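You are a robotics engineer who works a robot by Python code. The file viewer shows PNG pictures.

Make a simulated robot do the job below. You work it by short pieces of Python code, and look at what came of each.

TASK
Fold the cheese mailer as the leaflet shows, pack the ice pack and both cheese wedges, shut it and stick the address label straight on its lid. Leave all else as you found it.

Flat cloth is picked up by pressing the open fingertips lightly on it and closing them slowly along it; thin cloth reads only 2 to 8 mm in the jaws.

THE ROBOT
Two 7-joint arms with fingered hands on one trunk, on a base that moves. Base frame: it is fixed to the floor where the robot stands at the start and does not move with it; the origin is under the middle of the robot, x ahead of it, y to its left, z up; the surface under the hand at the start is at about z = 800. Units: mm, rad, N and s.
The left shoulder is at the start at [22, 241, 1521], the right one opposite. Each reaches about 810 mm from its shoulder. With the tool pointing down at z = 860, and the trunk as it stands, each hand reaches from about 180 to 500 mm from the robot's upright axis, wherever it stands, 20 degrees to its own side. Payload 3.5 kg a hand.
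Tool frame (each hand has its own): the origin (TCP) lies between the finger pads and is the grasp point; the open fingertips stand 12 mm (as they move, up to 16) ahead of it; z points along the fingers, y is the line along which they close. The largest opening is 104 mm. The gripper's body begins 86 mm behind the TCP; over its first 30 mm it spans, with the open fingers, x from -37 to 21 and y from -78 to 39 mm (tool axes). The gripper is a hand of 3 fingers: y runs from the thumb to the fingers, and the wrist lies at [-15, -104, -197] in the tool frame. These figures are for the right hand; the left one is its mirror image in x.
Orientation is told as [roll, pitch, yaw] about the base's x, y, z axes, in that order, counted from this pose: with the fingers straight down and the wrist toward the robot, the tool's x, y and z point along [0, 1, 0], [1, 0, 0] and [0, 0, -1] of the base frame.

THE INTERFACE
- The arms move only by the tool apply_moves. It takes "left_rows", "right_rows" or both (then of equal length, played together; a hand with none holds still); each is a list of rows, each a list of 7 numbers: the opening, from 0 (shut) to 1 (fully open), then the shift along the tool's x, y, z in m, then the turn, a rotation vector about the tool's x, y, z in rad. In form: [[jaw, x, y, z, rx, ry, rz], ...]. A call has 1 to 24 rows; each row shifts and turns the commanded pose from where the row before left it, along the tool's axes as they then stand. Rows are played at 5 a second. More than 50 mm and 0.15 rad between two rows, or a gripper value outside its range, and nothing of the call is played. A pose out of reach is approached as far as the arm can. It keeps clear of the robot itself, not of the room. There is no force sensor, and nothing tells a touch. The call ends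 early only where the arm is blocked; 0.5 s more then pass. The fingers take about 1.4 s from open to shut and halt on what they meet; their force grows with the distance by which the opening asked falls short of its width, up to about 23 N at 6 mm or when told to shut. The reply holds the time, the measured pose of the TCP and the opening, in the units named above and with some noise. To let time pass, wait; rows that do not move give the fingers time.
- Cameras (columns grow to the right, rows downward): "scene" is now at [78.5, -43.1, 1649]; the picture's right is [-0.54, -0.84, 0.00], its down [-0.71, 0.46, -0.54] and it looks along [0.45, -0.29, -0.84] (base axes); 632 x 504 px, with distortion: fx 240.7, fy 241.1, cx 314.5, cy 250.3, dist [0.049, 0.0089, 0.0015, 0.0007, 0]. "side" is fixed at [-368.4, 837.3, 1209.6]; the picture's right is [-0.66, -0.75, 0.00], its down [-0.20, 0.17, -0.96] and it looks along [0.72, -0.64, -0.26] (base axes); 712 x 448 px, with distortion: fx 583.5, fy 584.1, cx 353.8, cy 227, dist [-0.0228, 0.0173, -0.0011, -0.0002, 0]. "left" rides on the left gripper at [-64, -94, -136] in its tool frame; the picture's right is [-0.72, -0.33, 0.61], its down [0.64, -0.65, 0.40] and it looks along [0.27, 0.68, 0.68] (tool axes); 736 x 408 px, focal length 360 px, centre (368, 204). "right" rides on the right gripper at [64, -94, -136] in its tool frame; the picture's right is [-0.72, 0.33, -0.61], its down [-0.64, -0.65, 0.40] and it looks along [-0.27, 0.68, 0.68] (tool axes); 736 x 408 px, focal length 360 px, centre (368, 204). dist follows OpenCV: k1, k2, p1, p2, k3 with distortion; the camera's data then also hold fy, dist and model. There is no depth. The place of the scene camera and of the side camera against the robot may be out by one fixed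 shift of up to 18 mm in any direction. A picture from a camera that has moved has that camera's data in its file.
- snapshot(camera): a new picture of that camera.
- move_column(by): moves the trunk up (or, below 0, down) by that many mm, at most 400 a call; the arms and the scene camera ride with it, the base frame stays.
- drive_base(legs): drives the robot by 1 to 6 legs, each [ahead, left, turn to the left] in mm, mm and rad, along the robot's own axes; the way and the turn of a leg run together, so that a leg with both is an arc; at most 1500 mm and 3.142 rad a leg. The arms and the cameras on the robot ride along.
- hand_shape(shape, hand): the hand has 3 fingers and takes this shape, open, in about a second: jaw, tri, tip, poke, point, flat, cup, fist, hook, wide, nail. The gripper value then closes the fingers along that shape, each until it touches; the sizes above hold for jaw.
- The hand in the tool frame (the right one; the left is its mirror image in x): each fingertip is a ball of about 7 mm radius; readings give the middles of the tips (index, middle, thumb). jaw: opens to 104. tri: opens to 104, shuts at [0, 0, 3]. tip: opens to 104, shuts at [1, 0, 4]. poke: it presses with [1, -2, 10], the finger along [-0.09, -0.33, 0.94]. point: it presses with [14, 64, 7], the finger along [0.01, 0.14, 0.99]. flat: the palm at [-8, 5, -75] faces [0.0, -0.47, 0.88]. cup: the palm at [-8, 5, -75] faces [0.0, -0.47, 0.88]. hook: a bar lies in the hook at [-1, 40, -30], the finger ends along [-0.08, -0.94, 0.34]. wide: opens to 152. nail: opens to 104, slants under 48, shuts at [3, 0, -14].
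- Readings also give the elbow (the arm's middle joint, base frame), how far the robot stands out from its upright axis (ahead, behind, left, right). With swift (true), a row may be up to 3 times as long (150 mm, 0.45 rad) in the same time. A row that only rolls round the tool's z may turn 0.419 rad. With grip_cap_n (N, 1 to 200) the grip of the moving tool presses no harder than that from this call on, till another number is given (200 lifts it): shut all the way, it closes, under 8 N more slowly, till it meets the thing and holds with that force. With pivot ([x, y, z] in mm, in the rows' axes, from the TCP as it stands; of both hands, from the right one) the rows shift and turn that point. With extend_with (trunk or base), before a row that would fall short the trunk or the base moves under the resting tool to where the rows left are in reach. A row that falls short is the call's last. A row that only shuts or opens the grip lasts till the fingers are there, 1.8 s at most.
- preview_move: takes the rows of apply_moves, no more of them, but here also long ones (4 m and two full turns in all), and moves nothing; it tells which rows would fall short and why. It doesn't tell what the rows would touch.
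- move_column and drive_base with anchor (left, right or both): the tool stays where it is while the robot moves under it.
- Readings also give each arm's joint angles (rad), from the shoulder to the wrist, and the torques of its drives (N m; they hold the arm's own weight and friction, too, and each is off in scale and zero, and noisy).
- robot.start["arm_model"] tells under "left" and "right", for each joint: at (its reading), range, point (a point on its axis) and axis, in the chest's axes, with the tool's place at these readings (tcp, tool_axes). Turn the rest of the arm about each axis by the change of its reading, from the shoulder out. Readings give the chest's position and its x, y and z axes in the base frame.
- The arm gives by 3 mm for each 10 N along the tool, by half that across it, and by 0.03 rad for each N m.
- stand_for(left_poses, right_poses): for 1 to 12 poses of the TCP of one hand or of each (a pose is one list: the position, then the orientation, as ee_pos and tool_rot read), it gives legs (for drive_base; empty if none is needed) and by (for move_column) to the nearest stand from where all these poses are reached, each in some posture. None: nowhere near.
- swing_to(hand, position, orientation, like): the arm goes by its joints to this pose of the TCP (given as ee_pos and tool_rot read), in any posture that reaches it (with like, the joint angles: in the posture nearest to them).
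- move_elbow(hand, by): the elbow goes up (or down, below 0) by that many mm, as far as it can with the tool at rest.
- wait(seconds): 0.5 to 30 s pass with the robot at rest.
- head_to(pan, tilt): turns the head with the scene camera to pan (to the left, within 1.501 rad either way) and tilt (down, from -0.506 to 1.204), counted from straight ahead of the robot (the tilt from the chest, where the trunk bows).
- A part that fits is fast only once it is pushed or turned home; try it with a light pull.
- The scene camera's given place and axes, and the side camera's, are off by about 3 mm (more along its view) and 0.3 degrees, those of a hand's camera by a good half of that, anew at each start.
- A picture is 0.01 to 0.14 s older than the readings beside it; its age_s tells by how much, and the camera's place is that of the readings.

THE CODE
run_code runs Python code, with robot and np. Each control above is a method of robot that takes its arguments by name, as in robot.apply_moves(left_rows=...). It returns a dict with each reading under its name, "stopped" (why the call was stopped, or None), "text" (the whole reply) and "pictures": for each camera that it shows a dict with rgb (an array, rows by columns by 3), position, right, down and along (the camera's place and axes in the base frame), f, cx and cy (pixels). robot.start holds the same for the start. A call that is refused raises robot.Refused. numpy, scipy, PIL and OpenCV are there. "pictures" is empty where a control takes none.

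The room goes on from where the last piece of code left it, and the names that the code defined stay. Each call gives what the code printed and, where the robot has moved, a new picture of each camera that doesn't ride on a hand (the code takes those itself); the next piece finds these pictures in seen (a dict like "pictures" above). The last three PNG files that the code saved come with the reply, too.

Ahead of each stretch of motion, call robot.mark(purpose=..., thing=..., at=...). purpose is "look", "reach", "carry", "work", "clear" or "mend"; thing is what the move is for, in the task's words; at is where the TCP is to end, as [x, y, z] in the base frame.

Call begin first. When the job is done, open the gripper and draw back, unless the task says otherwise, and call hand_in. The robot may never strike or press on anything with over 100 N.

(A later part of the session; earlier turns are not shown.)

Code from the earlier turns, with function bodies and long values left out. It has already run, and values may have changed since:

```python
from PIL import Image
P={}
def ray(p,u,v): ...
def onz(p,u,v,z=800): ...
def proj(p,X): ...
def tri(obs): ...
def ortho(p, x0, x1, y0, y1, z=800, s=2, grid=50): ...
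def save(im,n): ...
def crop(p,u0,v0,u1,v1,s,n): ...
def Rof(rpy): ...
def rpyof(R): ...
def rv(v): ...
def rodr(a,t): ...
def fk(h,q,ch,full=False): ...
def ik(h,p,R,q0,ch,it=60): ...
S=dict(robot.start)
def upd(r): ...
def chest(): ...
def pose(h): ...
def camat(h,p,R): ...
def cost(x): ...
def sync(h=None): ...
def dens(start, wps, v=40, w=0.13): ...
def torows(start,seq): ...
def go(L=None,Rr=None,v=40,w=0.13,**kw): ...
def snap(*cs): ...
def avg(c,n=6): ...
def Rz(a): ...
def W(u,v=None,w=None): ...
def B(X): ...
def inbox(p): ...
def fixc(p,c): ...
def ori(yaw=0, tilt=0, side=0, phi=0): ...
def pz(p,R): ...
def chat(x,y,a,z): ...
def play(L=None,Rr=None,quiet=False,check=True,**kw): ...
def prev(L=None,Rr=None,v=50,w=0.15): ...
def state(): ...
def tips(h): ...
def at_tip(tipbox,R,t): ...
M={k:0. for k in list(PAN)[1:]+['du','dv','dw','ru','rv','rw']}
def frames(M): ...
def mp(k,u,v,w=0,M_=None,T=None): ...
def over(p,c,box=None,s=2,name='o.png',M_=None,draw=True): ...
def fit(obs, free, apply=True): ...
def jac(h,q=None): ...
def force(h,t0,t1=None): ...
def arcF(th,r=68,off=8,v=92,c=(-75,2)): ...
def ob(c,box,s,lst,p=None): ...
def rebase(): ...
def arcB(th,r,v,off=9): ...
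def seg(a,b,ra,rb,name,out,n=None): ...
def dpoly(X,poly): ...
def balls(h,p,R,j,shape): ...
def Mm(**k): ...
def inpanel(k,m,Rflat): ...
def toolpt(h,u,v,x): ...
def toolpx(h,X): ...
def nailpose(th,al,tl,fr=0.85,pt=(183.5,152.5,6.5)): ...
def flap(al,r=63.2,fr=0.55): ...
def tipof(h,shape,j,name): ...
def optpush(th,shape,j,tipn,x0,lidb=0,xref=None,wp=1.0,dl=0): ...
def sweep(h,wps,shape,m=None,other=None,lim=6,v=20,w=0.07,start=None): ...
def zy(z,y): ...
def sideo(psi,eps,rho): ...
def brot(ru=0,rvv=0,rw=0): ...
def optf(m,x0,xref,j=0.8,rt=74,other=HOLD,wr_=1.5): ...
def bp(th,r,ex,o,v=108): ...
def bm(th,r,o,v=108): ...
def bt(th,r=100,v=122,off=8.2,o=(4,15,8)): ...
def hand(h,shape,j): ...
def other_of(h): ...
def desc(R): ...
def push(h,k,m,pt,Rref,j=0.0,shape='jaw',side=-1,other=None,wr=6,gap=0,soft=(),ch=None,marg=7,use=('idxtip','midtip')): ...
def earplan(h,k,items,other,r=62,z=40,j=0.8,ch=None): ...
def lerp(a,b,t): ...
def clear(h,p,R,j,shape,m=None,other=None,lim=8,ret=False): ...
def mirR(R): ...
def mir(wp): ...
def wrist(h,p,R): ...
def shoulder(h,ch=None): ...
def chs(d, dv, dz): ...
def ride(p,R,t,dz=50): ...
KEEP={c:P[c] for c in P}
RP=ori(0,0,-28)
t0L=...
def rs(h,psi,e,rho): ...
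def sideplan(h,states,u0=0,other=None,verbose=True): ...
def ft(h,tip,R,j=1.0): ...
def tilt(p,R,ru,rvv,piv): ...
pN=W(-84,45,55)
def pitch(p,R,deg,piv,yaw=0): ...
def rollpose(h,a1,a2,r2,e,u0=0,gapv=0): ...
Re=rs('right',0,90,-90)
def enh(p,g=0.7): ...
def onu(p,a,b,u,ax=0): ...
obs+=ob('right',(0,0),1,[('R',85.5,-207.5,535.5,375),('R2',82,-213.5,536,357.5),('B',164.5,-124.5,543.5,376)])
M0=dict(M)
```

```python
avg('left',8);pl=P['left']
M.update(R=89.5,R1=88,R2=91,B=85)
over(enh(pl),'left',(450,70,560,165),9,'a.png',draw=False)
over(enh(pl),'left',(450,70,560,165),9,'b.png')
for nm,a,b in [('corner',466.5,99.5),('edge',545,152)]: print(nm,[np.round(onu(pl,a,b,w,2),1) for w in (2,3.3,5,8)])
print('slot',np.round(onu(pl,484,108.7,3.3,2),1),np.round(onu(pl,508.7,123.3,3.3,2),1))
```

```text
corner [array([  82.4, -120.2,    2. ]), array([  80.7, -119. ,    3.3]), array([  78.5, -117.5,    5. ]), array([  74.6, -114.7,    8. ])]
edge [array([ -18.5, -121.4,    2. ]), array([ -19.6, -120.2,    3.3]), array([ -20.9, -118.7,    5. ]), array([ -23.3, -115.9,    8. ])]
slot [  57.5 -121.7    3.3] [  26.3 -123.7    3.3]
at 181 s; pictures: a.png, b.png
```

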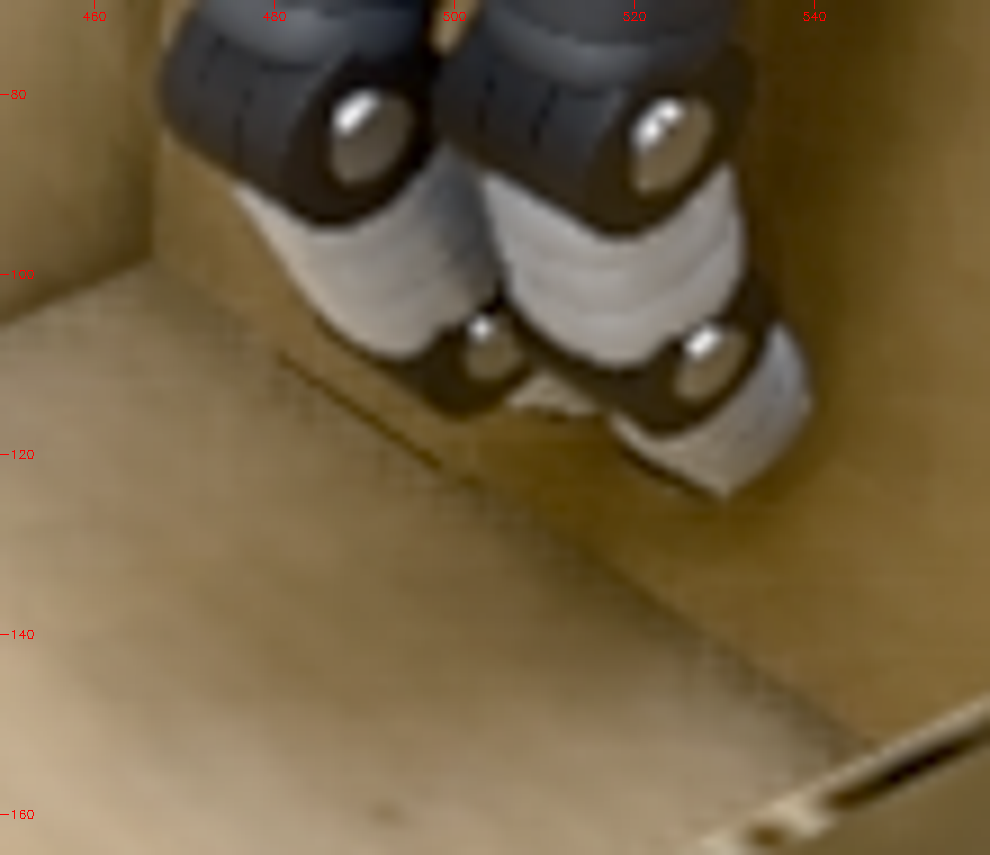

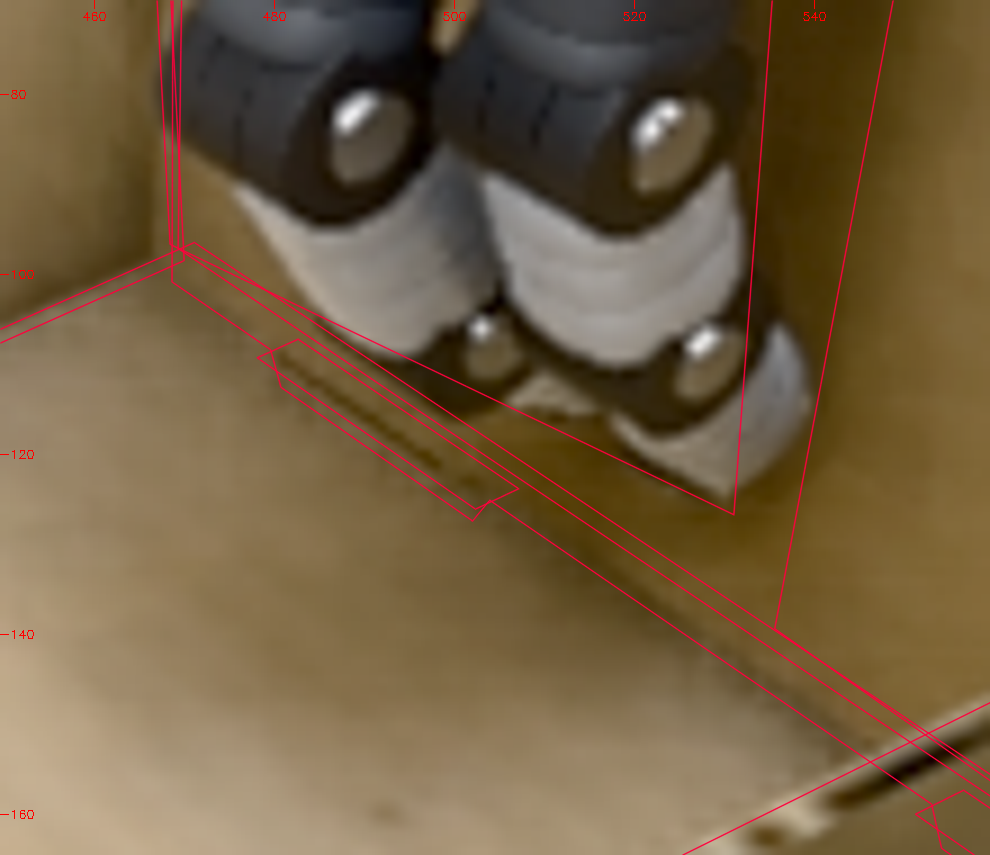

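```python
robot.mark(purpose='clear',thing='cheese mailer: right side wall',at=[float(x) for x in W(0,-123,35)])
ok=go(Rr=[(None,None,0.33,3)]);print(tips('right'))
avg('left',4);pl=P['left'];avg('right',2)
over(enh(pl),'left',(450,70,560,165),9,'a.png',draw=False)
crop(enh(P['left']),400,0,720,220,3.5,'c.png');over(enh(P['right']),'right',None,1.5,'b.png')
```

```text
left box [-83.7  44.6  52.9] gap 0.0 err [-1.1 -0.6 10.4] [-0.009 -0.017 -0.001] q [0.141, 0.574, -0.892, 2.108, 0.017, -0.953, 1.278]
right box [   2.3 -121.7   34.8] gap 38.5 err [ 2.3  1.3 -0.2] [ 0.002 -0.005  0.002] q [0.716, 0.445, -0.846, 1.326, 1.337, -1.243, -1.192]
[[  -3.25294483  -93.5515966    30.77255011]
 [  13.34904987  -92.81018114   30.05555977]
 [   1.77593498 -146.63921738   31.49704126]]
at 183 s; pictures: scene, side, a.png, c.png, b.png
```

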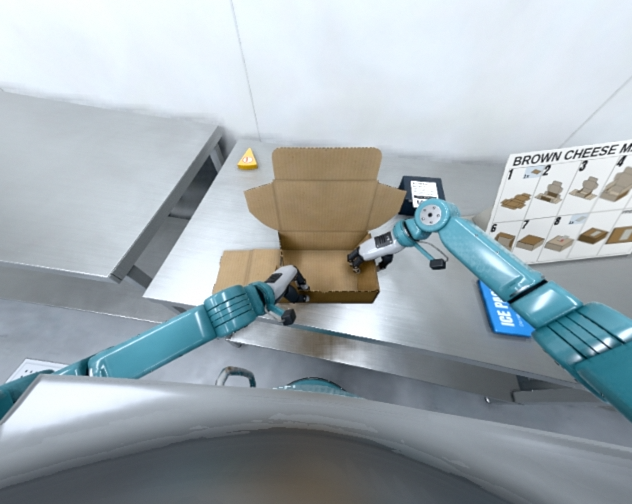

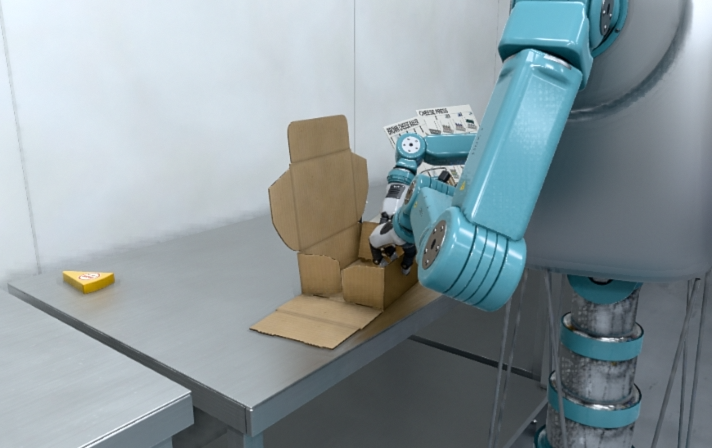

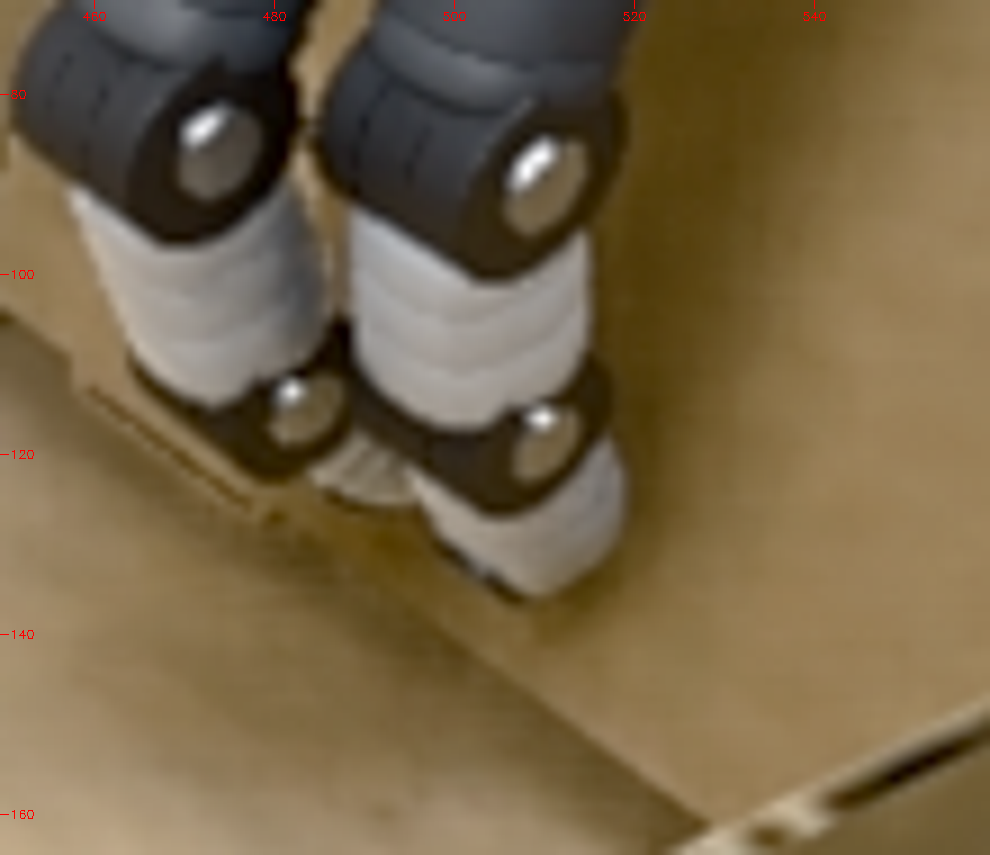

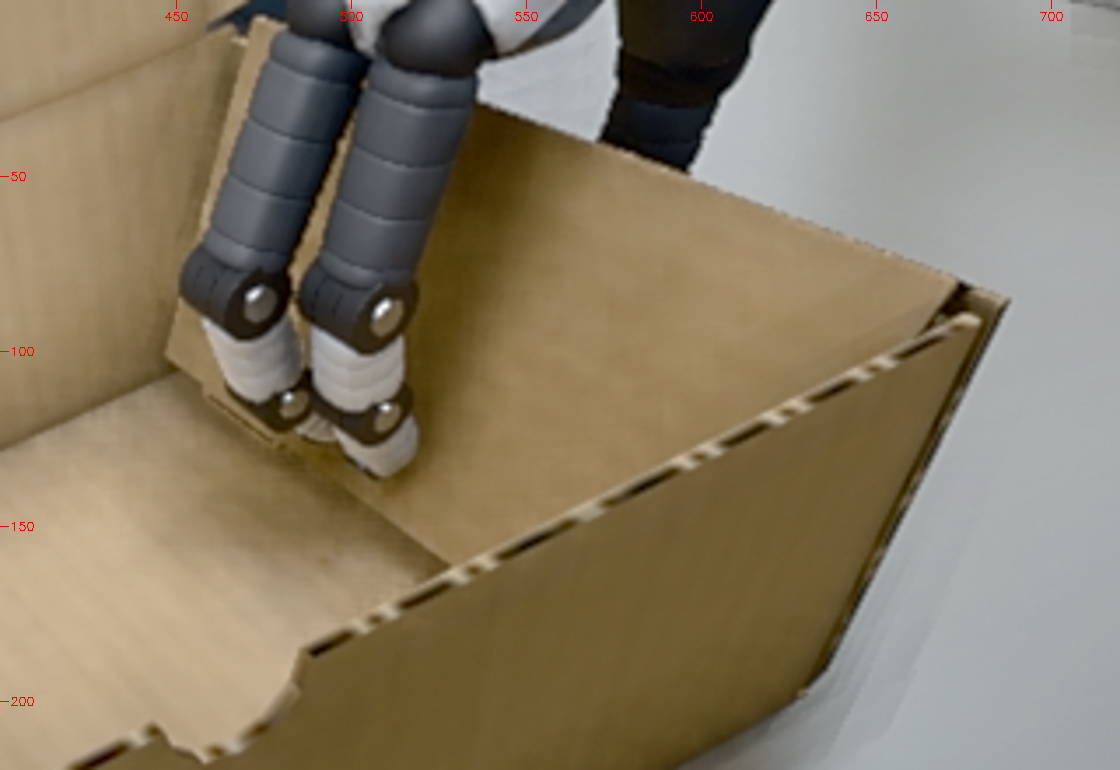

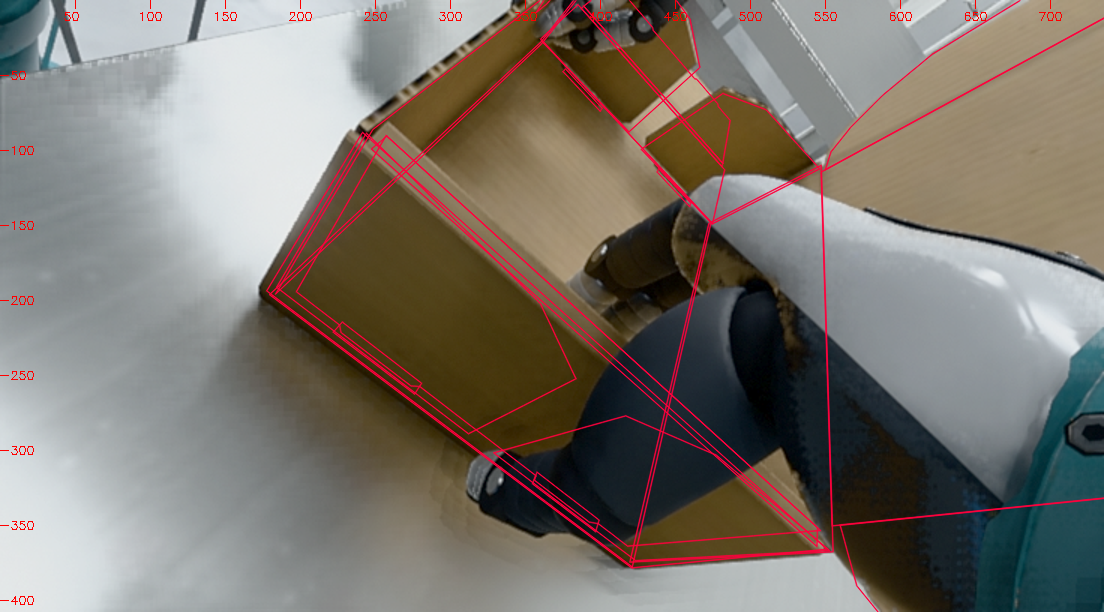

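```python
robot.mark(purpose='work',thing='cheese mailer: press the right tabs into their slots',at=[float(x) for x in W(0,-125.5,28)])
ok=go(Rr=[(W(0,-131,32),Re,0.24,3),(W(0,-129,31),Re,0.12,5)],quiet=True);print(S['right_finger_gap'],tips('right'))
ok=go(Rr=[(W(0,-126.5,30.5),Re,0.0,2),(None,None,0.0,3)],quiet=True);print(S['right_finger_gap'],tips('right'))
avg('left',3);over(enh(P['left']),'left',(450,70,560,165),9,'a.png',draw=False)
ok=go(Rr=[(W(0,-125,26),rs('right',0,106,-90),0.0,3),(None,None,0.0,3)]);print(S['right_finger_gap'],tips('right'),force('left',t0L))
avg('left',4);avg('right',2)
over(enh(P['left']),'left',(450,70,560,165),9,'b.png',draw=False)
crop(enh(P['left']),400,0,720,220,3.5,'c.png')
```

```text
12.9 [[  -4.62256423 -115.09175686   27.97352886]
 [  11.4796831  -114.98379475   27.55403477]
 [   0.38141597 -134.38928489   29.09851501]]
11.1 [[  -5.33016285 -114.99761384   28.64704369]
 [   9.96884155 -115.38949518   28.92434032]
 [  -0.72952543 -133.59185807   30.40721887]]
left box [-83.9  44.5  52.9] gap 0.0 err [-1.2 -0.7 10.4] [-0.009 -0.017  0.001] q [0.141, 0.574, -0.892, 2.107, 0.017, -0.953, 1.278]
right box [   1.2 -126.    30.8] gap 10.6 err [ 1.2 -1.   4.8] [ 0.006 -0.001 -0.004] q [0.798, 0.391, -0.984, 1.365, 1.087, -1.328, -0.955]
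10.6 [[  -4.72526329 -117.16230767   26.42515757]
 [  11.17915503 -116.13502375   26.26970449]
 [   0.29364807 -135.03299576   31.66529458]] (array([ 6.3, -2. , 12.7]), array([ 0.16, -0.19, -0.01,  0.05,  0.16, -0.68, -0.07]))
at 189 s; pictures: scene, side, a.png, b.png, c.png
```

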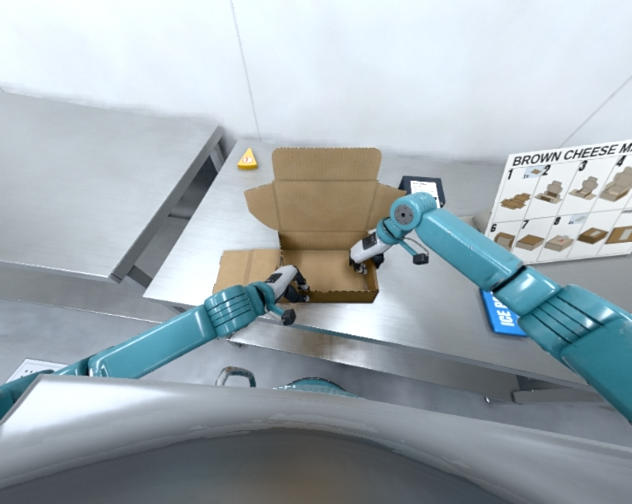

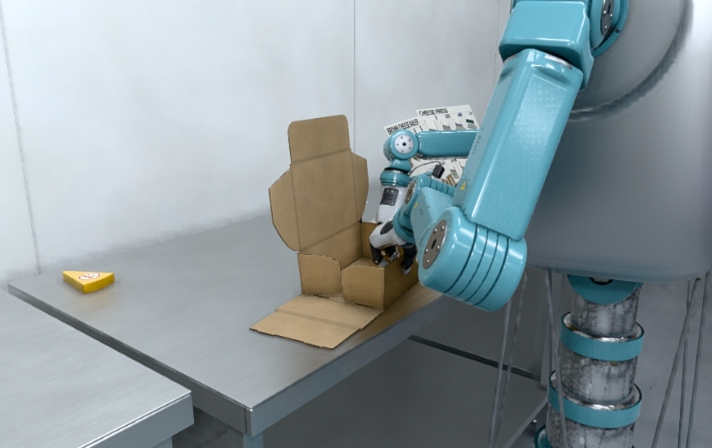

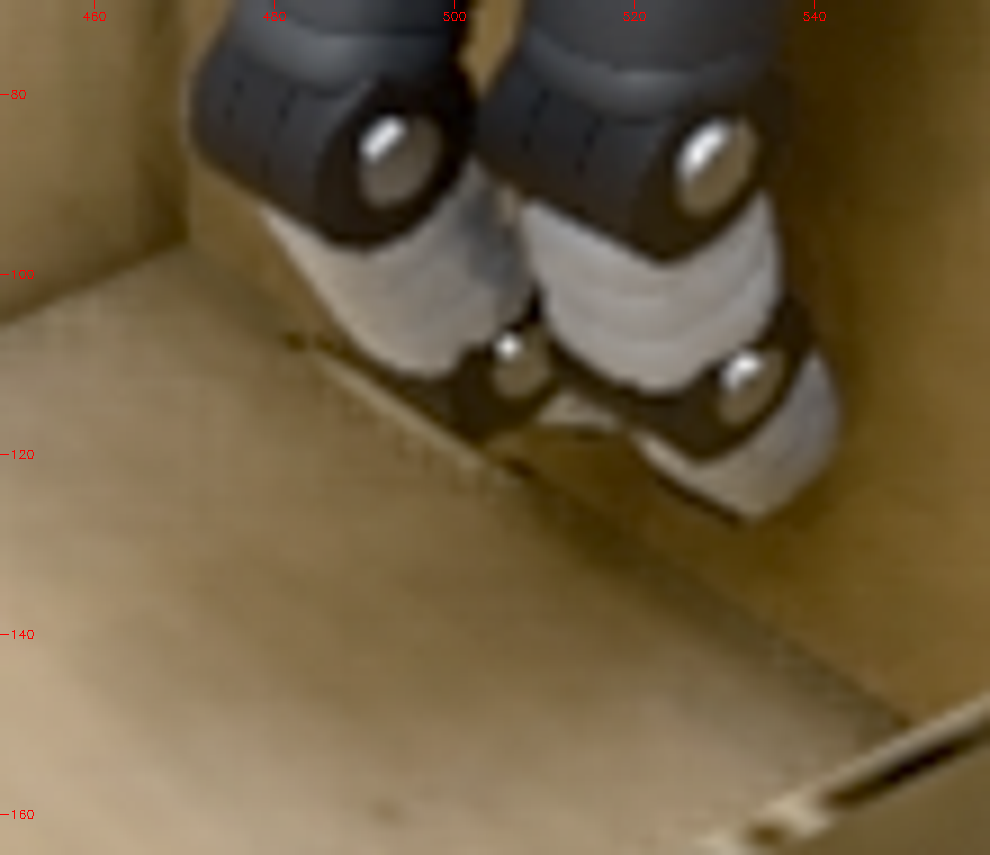

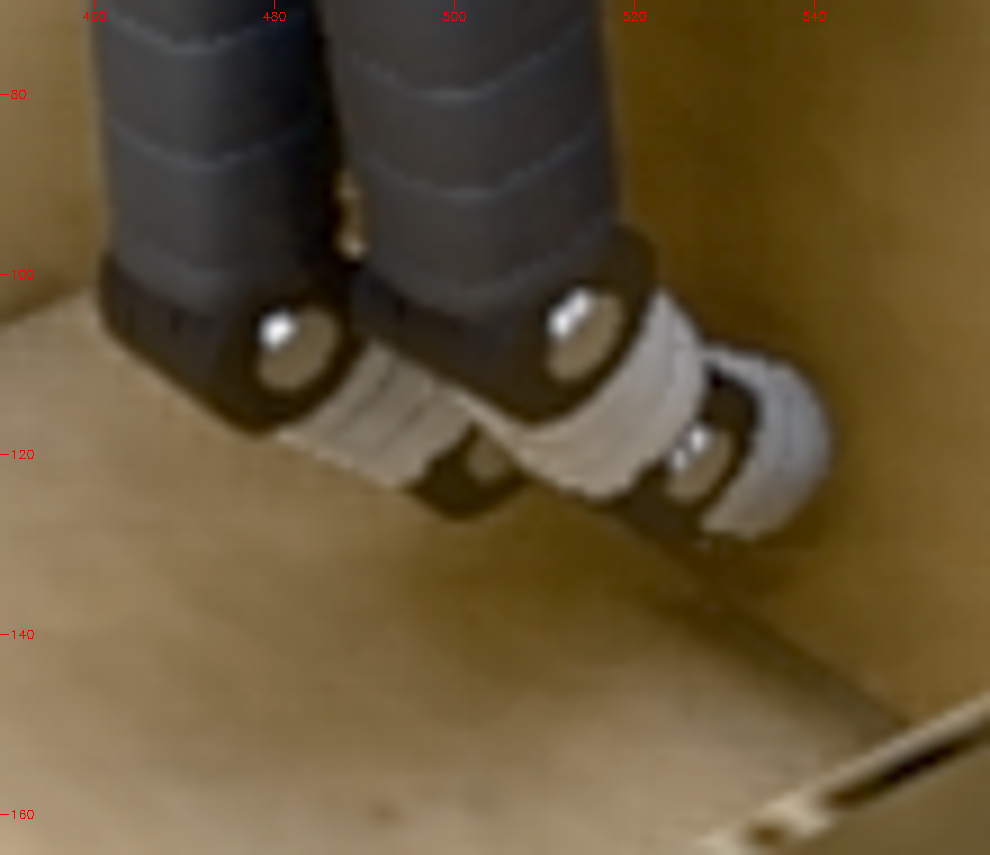

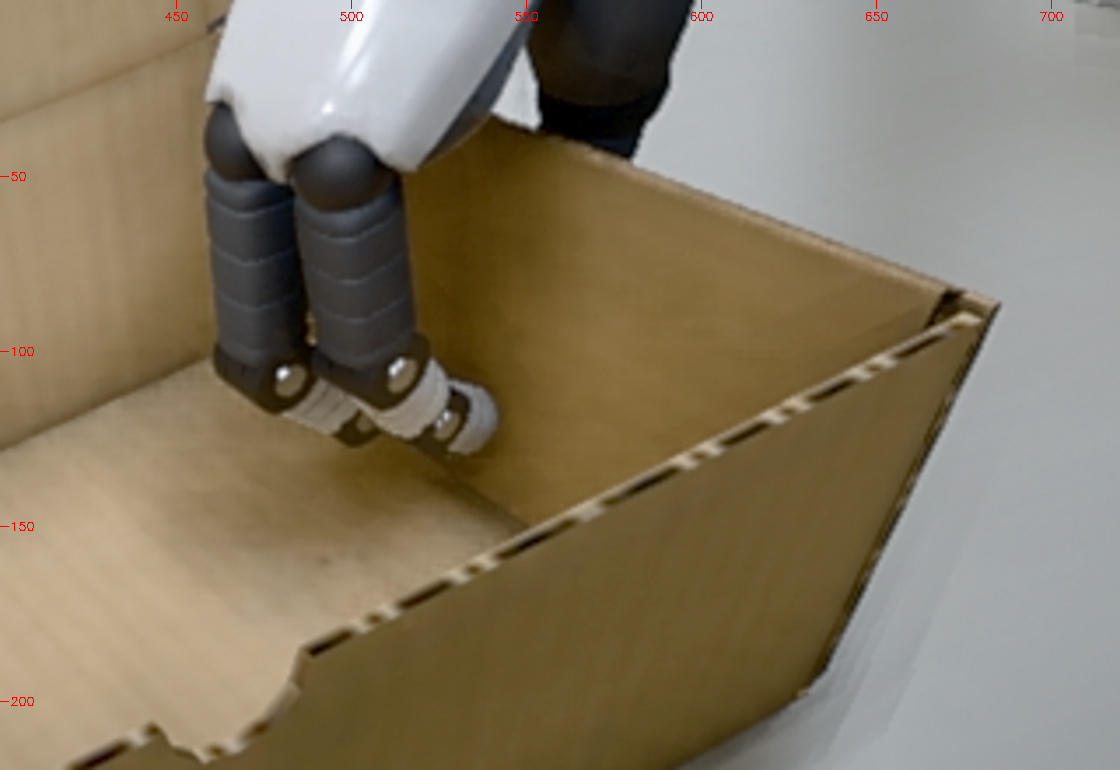

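```python
robot.mark(purpose='clear',thing='cheese mailer: right side wall',at=[float(x) for x in W(0,-121,60)])
ok=go(Rr=[(W(0,-124,31),rs('right',0,100,-90),0.3,2),(W(0,-121,60),rs('right',0,88,-90),0.4,2)])
avg('left',4);avg('right',2)
over(enh(P['left']),'left',(450,70,560,165),9,'b.png',draw=False)
crop(enh(P['left']),400,0,720,220,3.5,'c.png');over(enh(P['right']),'right',None,1.5,'a.png')
```

```text
left box [-83.8  44.5  52.8] gap 0.0 err [-1.2 -0.7 10.3] [-0.009 -0.016 -0.002] q [0.141, 0.574, -0.894, 2.108, 0.017, -0.953, 1.278]
right box [   1.9 -119.6   59.4] gap 41.5 err [ 1.9  1.4 -0.6] [ 0.001 -0.005 -0.005] q [0.719, 0.469, -0.819, 1.395, 1.363, -1.271, -1.15]
at 191 s; pictures: scene, side, b.png, c.png, a.png
```

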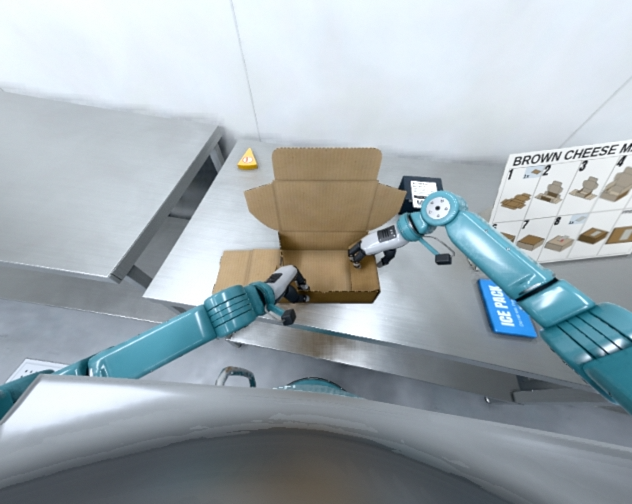

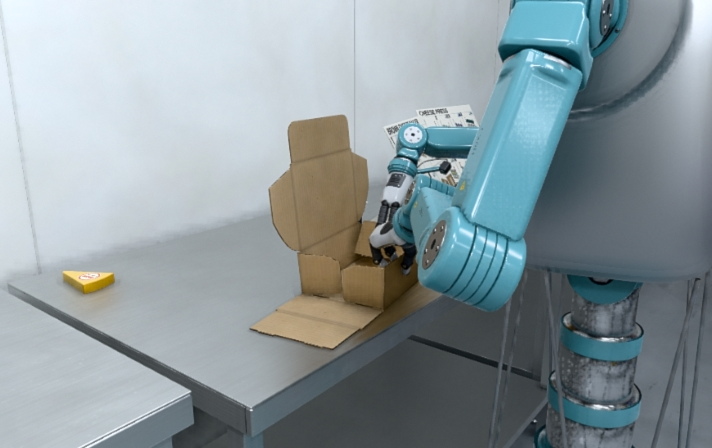

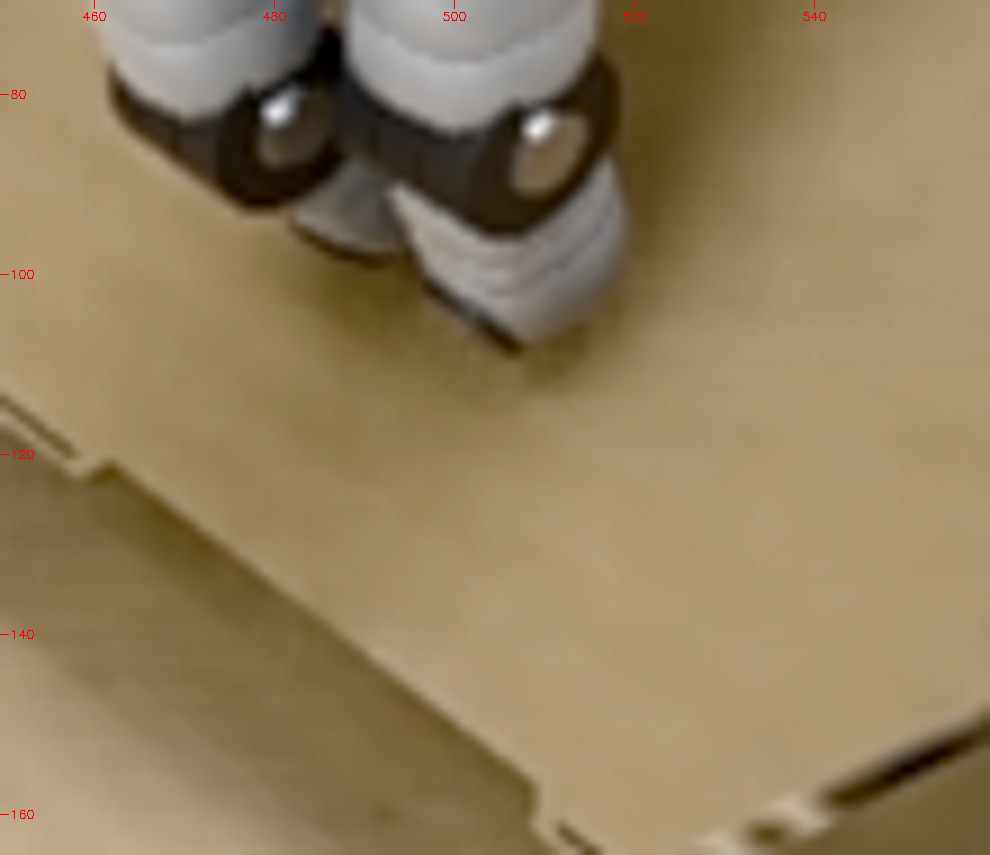

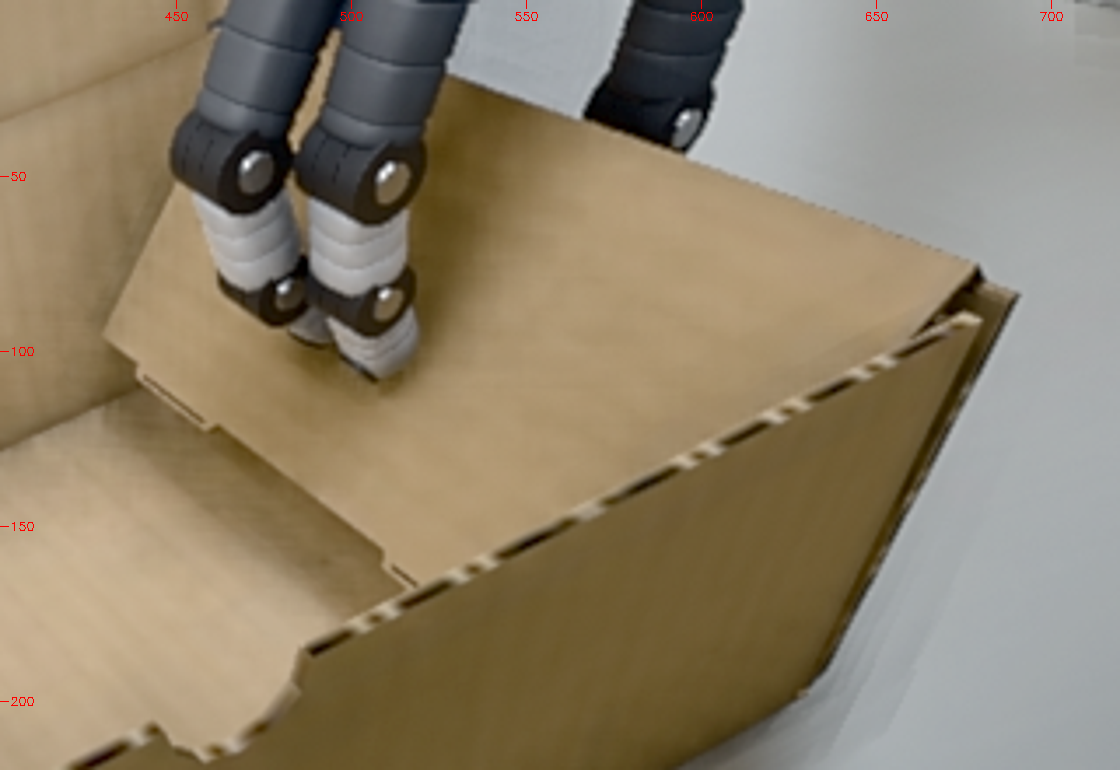

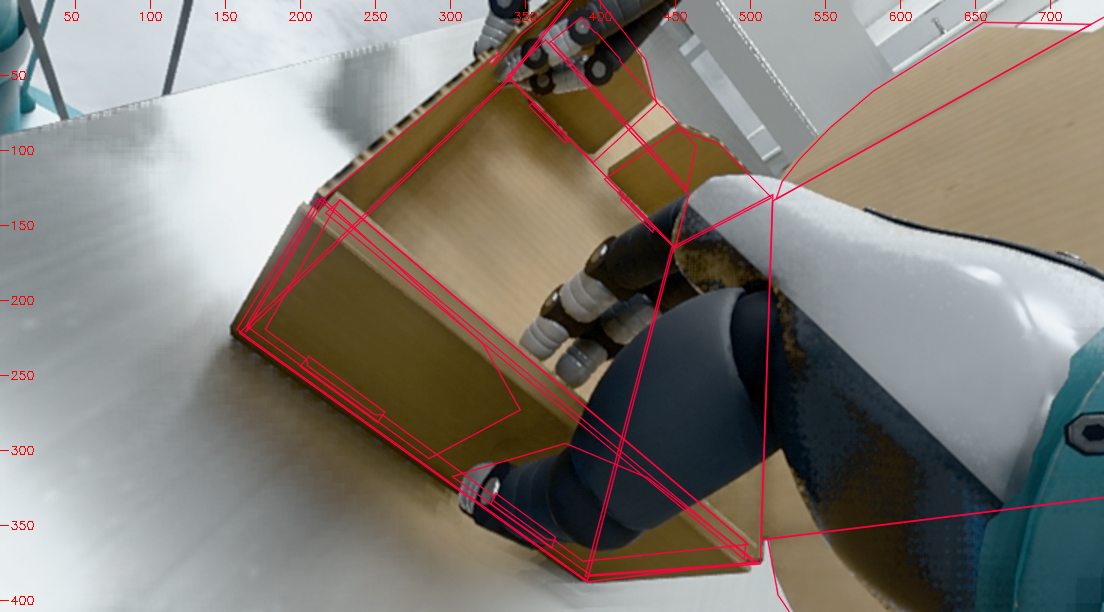

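```python
def lz(p,box,s,n,g=0.8):
    u0,v0,u1,v1=box;a=p['rgb'][v0:v1,u0:u1].astype(float);a=(a-a.min())/(a.max()-a.min());a=(255*a**g).astype(np.uint8)
    Image.fromarray(a).resize(((u1-u0)*s,(v1-v0)*s),Image.LANCZOS).save(n)
lz(KEEP['right'],(485,340,535,408),14,'a.png');lz(KEEP['right'],(275,295,325,350),14,'b.png')
avg('left',10);lz(P['left'],(425,88,475,130),18,'c.png')
pl=P['left']
for nm,a,b,u in [('rim in front',669.1,82.6,-82),('outer front',685.5,86.7,-85.5),('front wall corner',679.5,91.5,-85),('corner',470.5,96.5,79),('corner',470.5,96.5,81)]: print(nm,np.round(onu(pl,a,b,u),1))
pr=KEEP['right']
oldB=lambda X:(np.array(X)-np.array([428.675,64.906,800]))@Rz(np.radians(15.162))
for nm,a,b in [('edge',512,352),('tab root',513,354),('tab tip',516.5,359),('line',513.5,359),('line end',508,401.5),('tip end',509.5,404),('corner',515.5,327.5),('slot',305,304),('slot',309,304),('slot',287.5,341),('slot',291.5,341),('hinge',322,283)]: print(nm,np.round(oldB(onz(pr,a,b,802)),1))
```

```text
rim in front [ -82.  -122.5   87.9]
outer front [ -85.5 -130.9   83.7]
front wall corner [ -85.  -128.7   81.7]
corner [  79.  -122.2    6.6]
corner [  81.  -123.7    5.1]
edge [  62.6 -293.2    2. ]
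tab root [  61.5 -294.     2. ]
tab tip [  58.9 -296.4    2. ]
line [  58.4 -294.7    2. ]
line end [  32.4 -295.     2. ]
tip end [  31.3 -296.     2. ]
corner [  79.6 -293.1    2. ]
slot [  61.5 -117.8    2. ]
slot [  62.3 -121.9    2. ]
slot [  27.2 -118.8    2. ]
slot [  28.1 -122.7    2. ]
hinge [  84.3 -124.7    2. ]
at 191 s; pictures: a.png, b.png, c.png
```

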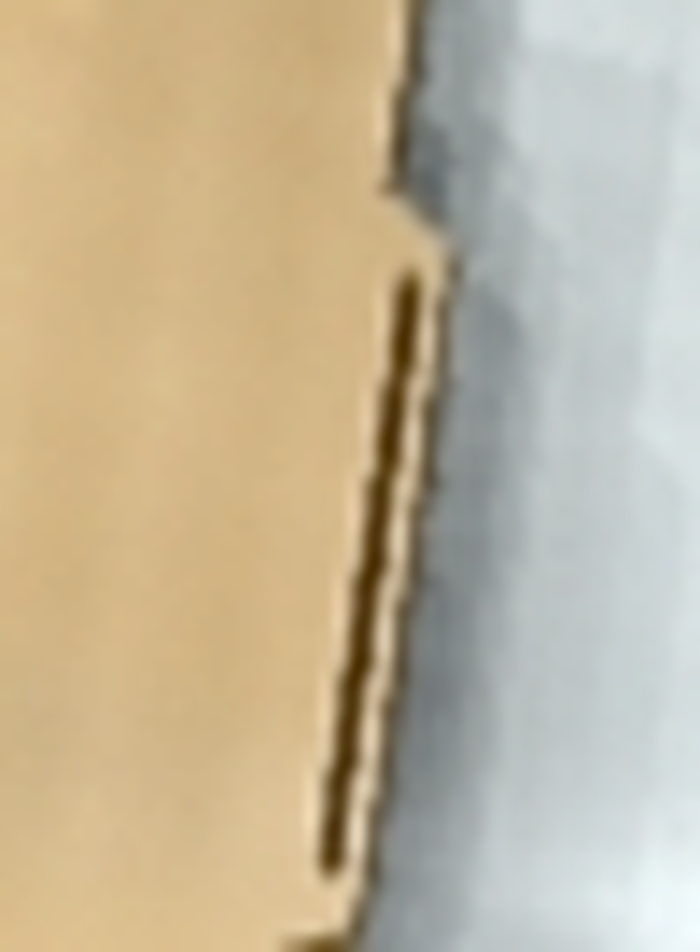

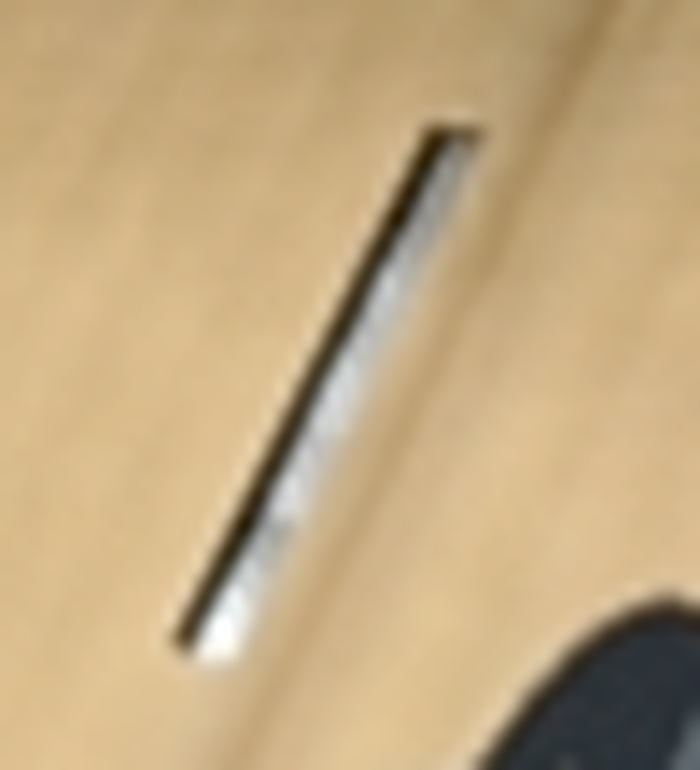

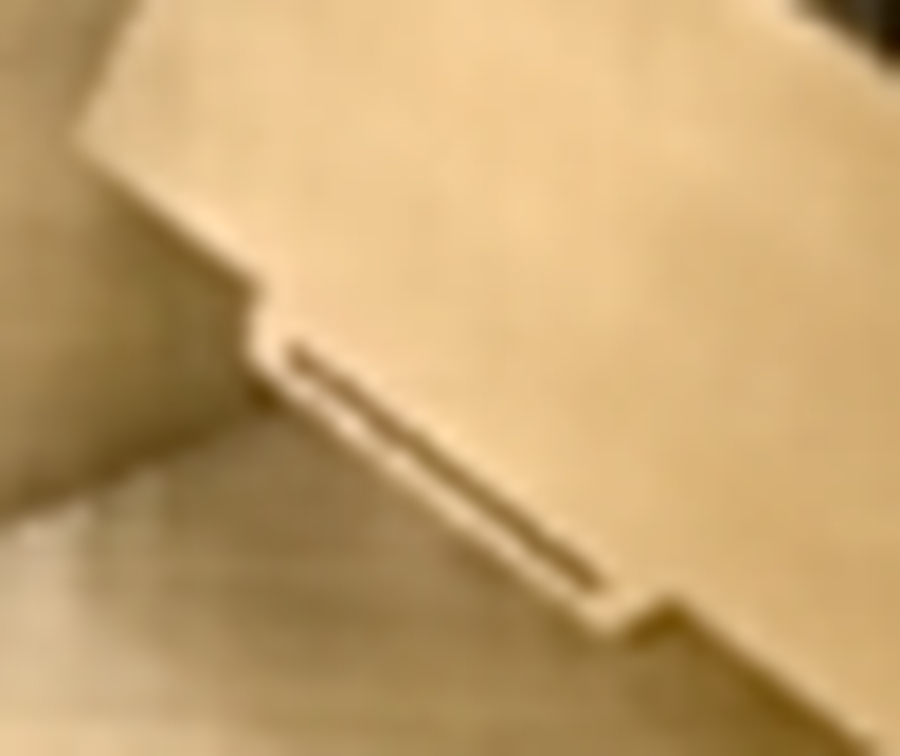

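```python
M.update(R=89.5,R1=65,R2=115,B=85,F=89)
uR=14
wr=[(W(5,-116,46),rs('right',0,85,-90),0.44,2),(W(uR,-122,36),rs('right',0,88,-90),0.33,3),(W(uR,-127,32),Re,0.2,3),(W(uR,-129,31),Re,0.09,3),(W(uR,-126,30.5),Re,0.0,2)]
othR=('right',wr[-1][0],Re,0.08,'jaw')
RK=rs('left',-25,72,-90-23)
print(desc(RK))
RK=ori(-90,14,14);print(desc(RK))
def ftl(tip,R): return W(tip)-R@np.array([2.5,6.5,4])
pK=ftl((-48,-121.5,95),RK)
wl=[(pN,RP,0.35,2),(pN-RP[:,2]*50,RP,0.35),(W(-70,-20,130),lerp((0,RP,0),(0,RK,0),0.6)[1],0.1),(pK+[0,0,14],RK,0.0),(pK+[0,0,3],RK,0.0)]
print(sweep('left',wl[1:],'jaw',other=othR,lim=8,start=wl[0][:3]))
print(clear('left',pK-[0,0,4],RK,0,'jaw',other=othR,lim=8))
prev(L=wl,Rr=wr)
```

```text
('z', array([ 0.13, -0.28, -0.95]), 'y', array([ 0.02, -0.96,  0.28]))
('z', array([ 0.24, -0.23, -0.94]), 'y', array([ 0.  , -0.97,  0.24]))
{'idxtip-R1': (4, 26), 'idxtip-R2': (4, 26), 'idxtip-R': (7, 26)}
{'idxtip-R1': -3, 'idxtip-R2': -3, 'idxtip-R': 1, 'midtip-R1': 1, 'midtip-R2': 1, 'idxtip-FR': 3, 'midtip-R': 5, 'thtip-R1': 6, 'idx-R1': 6, 'thtip-R2': 6, 'idx-R2': 6, 'idx-R': 7}
16 every row is in reach
left fingertips at the last pose, as now bent (base frame): [[417.0, -59.0, 898.0], [431.0, -52.0, 903.0], [416.0, -48.0, 897.0]]
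right fingertips at the last pose, as now bent (base frame): [[472.0, -16.0, 826.0], [488.0, -9.0, 827.0], [497.0, -66.0, 827.0]]
at 191 s; pictures: scene, side
```

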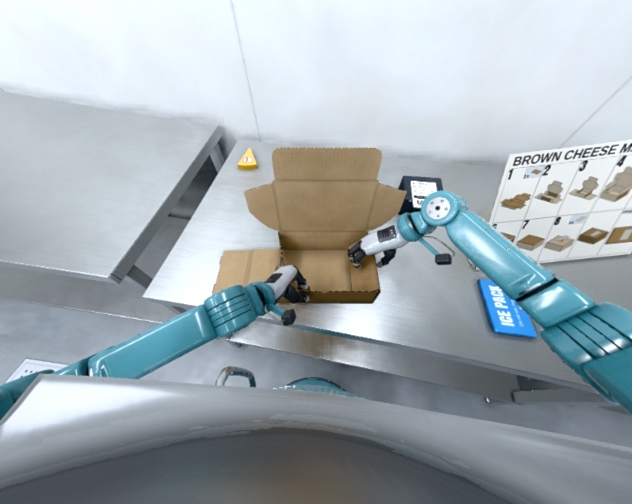

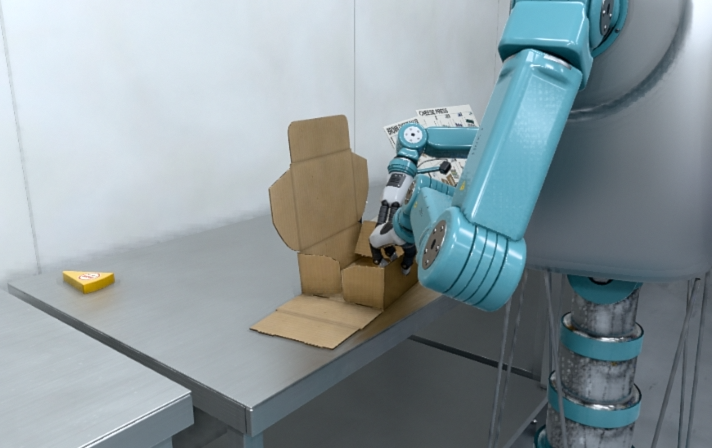

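```python
RK=ori(-90,12,4);pK=ftl((-46,-121.5,95),RK)
wl=[(pN,RP,0.35,2),(pN-RP[:,2]*50,RP,0.35),(W(-70,-20,130),lerp((0,RP,0),(0,RK,0),0.6)[1],0.1),(pK+[0,0,14],RK,0.0),(pK+[0,0,4],RK,0.0)]
print(sweep('left',wl[1:],'jaw',other=othR,lim=8,start=wl[0][:3]))
robot.mark(purpose='mend',thing='cheese mailer: right inner panel back home',at=[float(x) for x in wr[-1][0]])
ok=go(Rr=wr+[(None,None,0.0,3)],quiet=True);print(S['right_finger_gap'],tips('right'))
avg('left',3);over(enh(P['left']),'left',(450,70,560,165),9,'a.png',draw=False)
if ok and S['right_finger_gap']<13:
    robot.mark(purpose='reach',thing='cheese mailer: rim of the right wall',at=[float(x) for x in pK])
    ok=go(L=wl,w=0.15);print(tips('left'),tips('right'));t0K=list(S['left_joint torques'])
    for c in ['left','right']: avg(c,3)
    over(enh(P['right']),'right',None,1.5,'b.png');over(enh(P['left']),'left',None,1.5,'c.png')
```

```text
{'idxtip-R1': (6, 26), 'idxtip-R2': (6, 26), 'midtip-R1': (8, 26), 'midtip-R2': (8, 26), 'mid-other': (23, 25)}
12.3 [[   9.49006182 -116.51483903   28.47009243]
 [  25.59574613 -116.10553363   27.799718  ]
 [  14.99523121 -135.41316936   28.9762749 ]]
left box [ -50.4 -112.6  102.5] gap 0.0 err [-1.6  1.8  1.1] [ 0.003 -0.     0.   ] q [1.025, 0.283, -1.477, 1.607, 1.086, -0.656, -0.239]
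right box [  14.6 -125.9   30.8] gap 11.2 err [0.6 0.1 0.3] [ 0.009 -0.006  0.003] q [0.742, 0.412, -0.838, 1.236, 1.349, -1.246, -1.251]
[[ -56.93370577 -116.4454738    99.05314177]
 [ -40.17572412 -115.02981501  101.40812818]
 [ -48.79691932 -111.60766833  100.67743994]] [[   8.20615301 -115.30851076   28.10615938]
 [  25.50175375 -113.44722721   27.97267196]
 [  14.15316488 -133.19803429   29.7517589 ]]
at 199 s; pictures: scene, side, a.png, b.png, c.png
```

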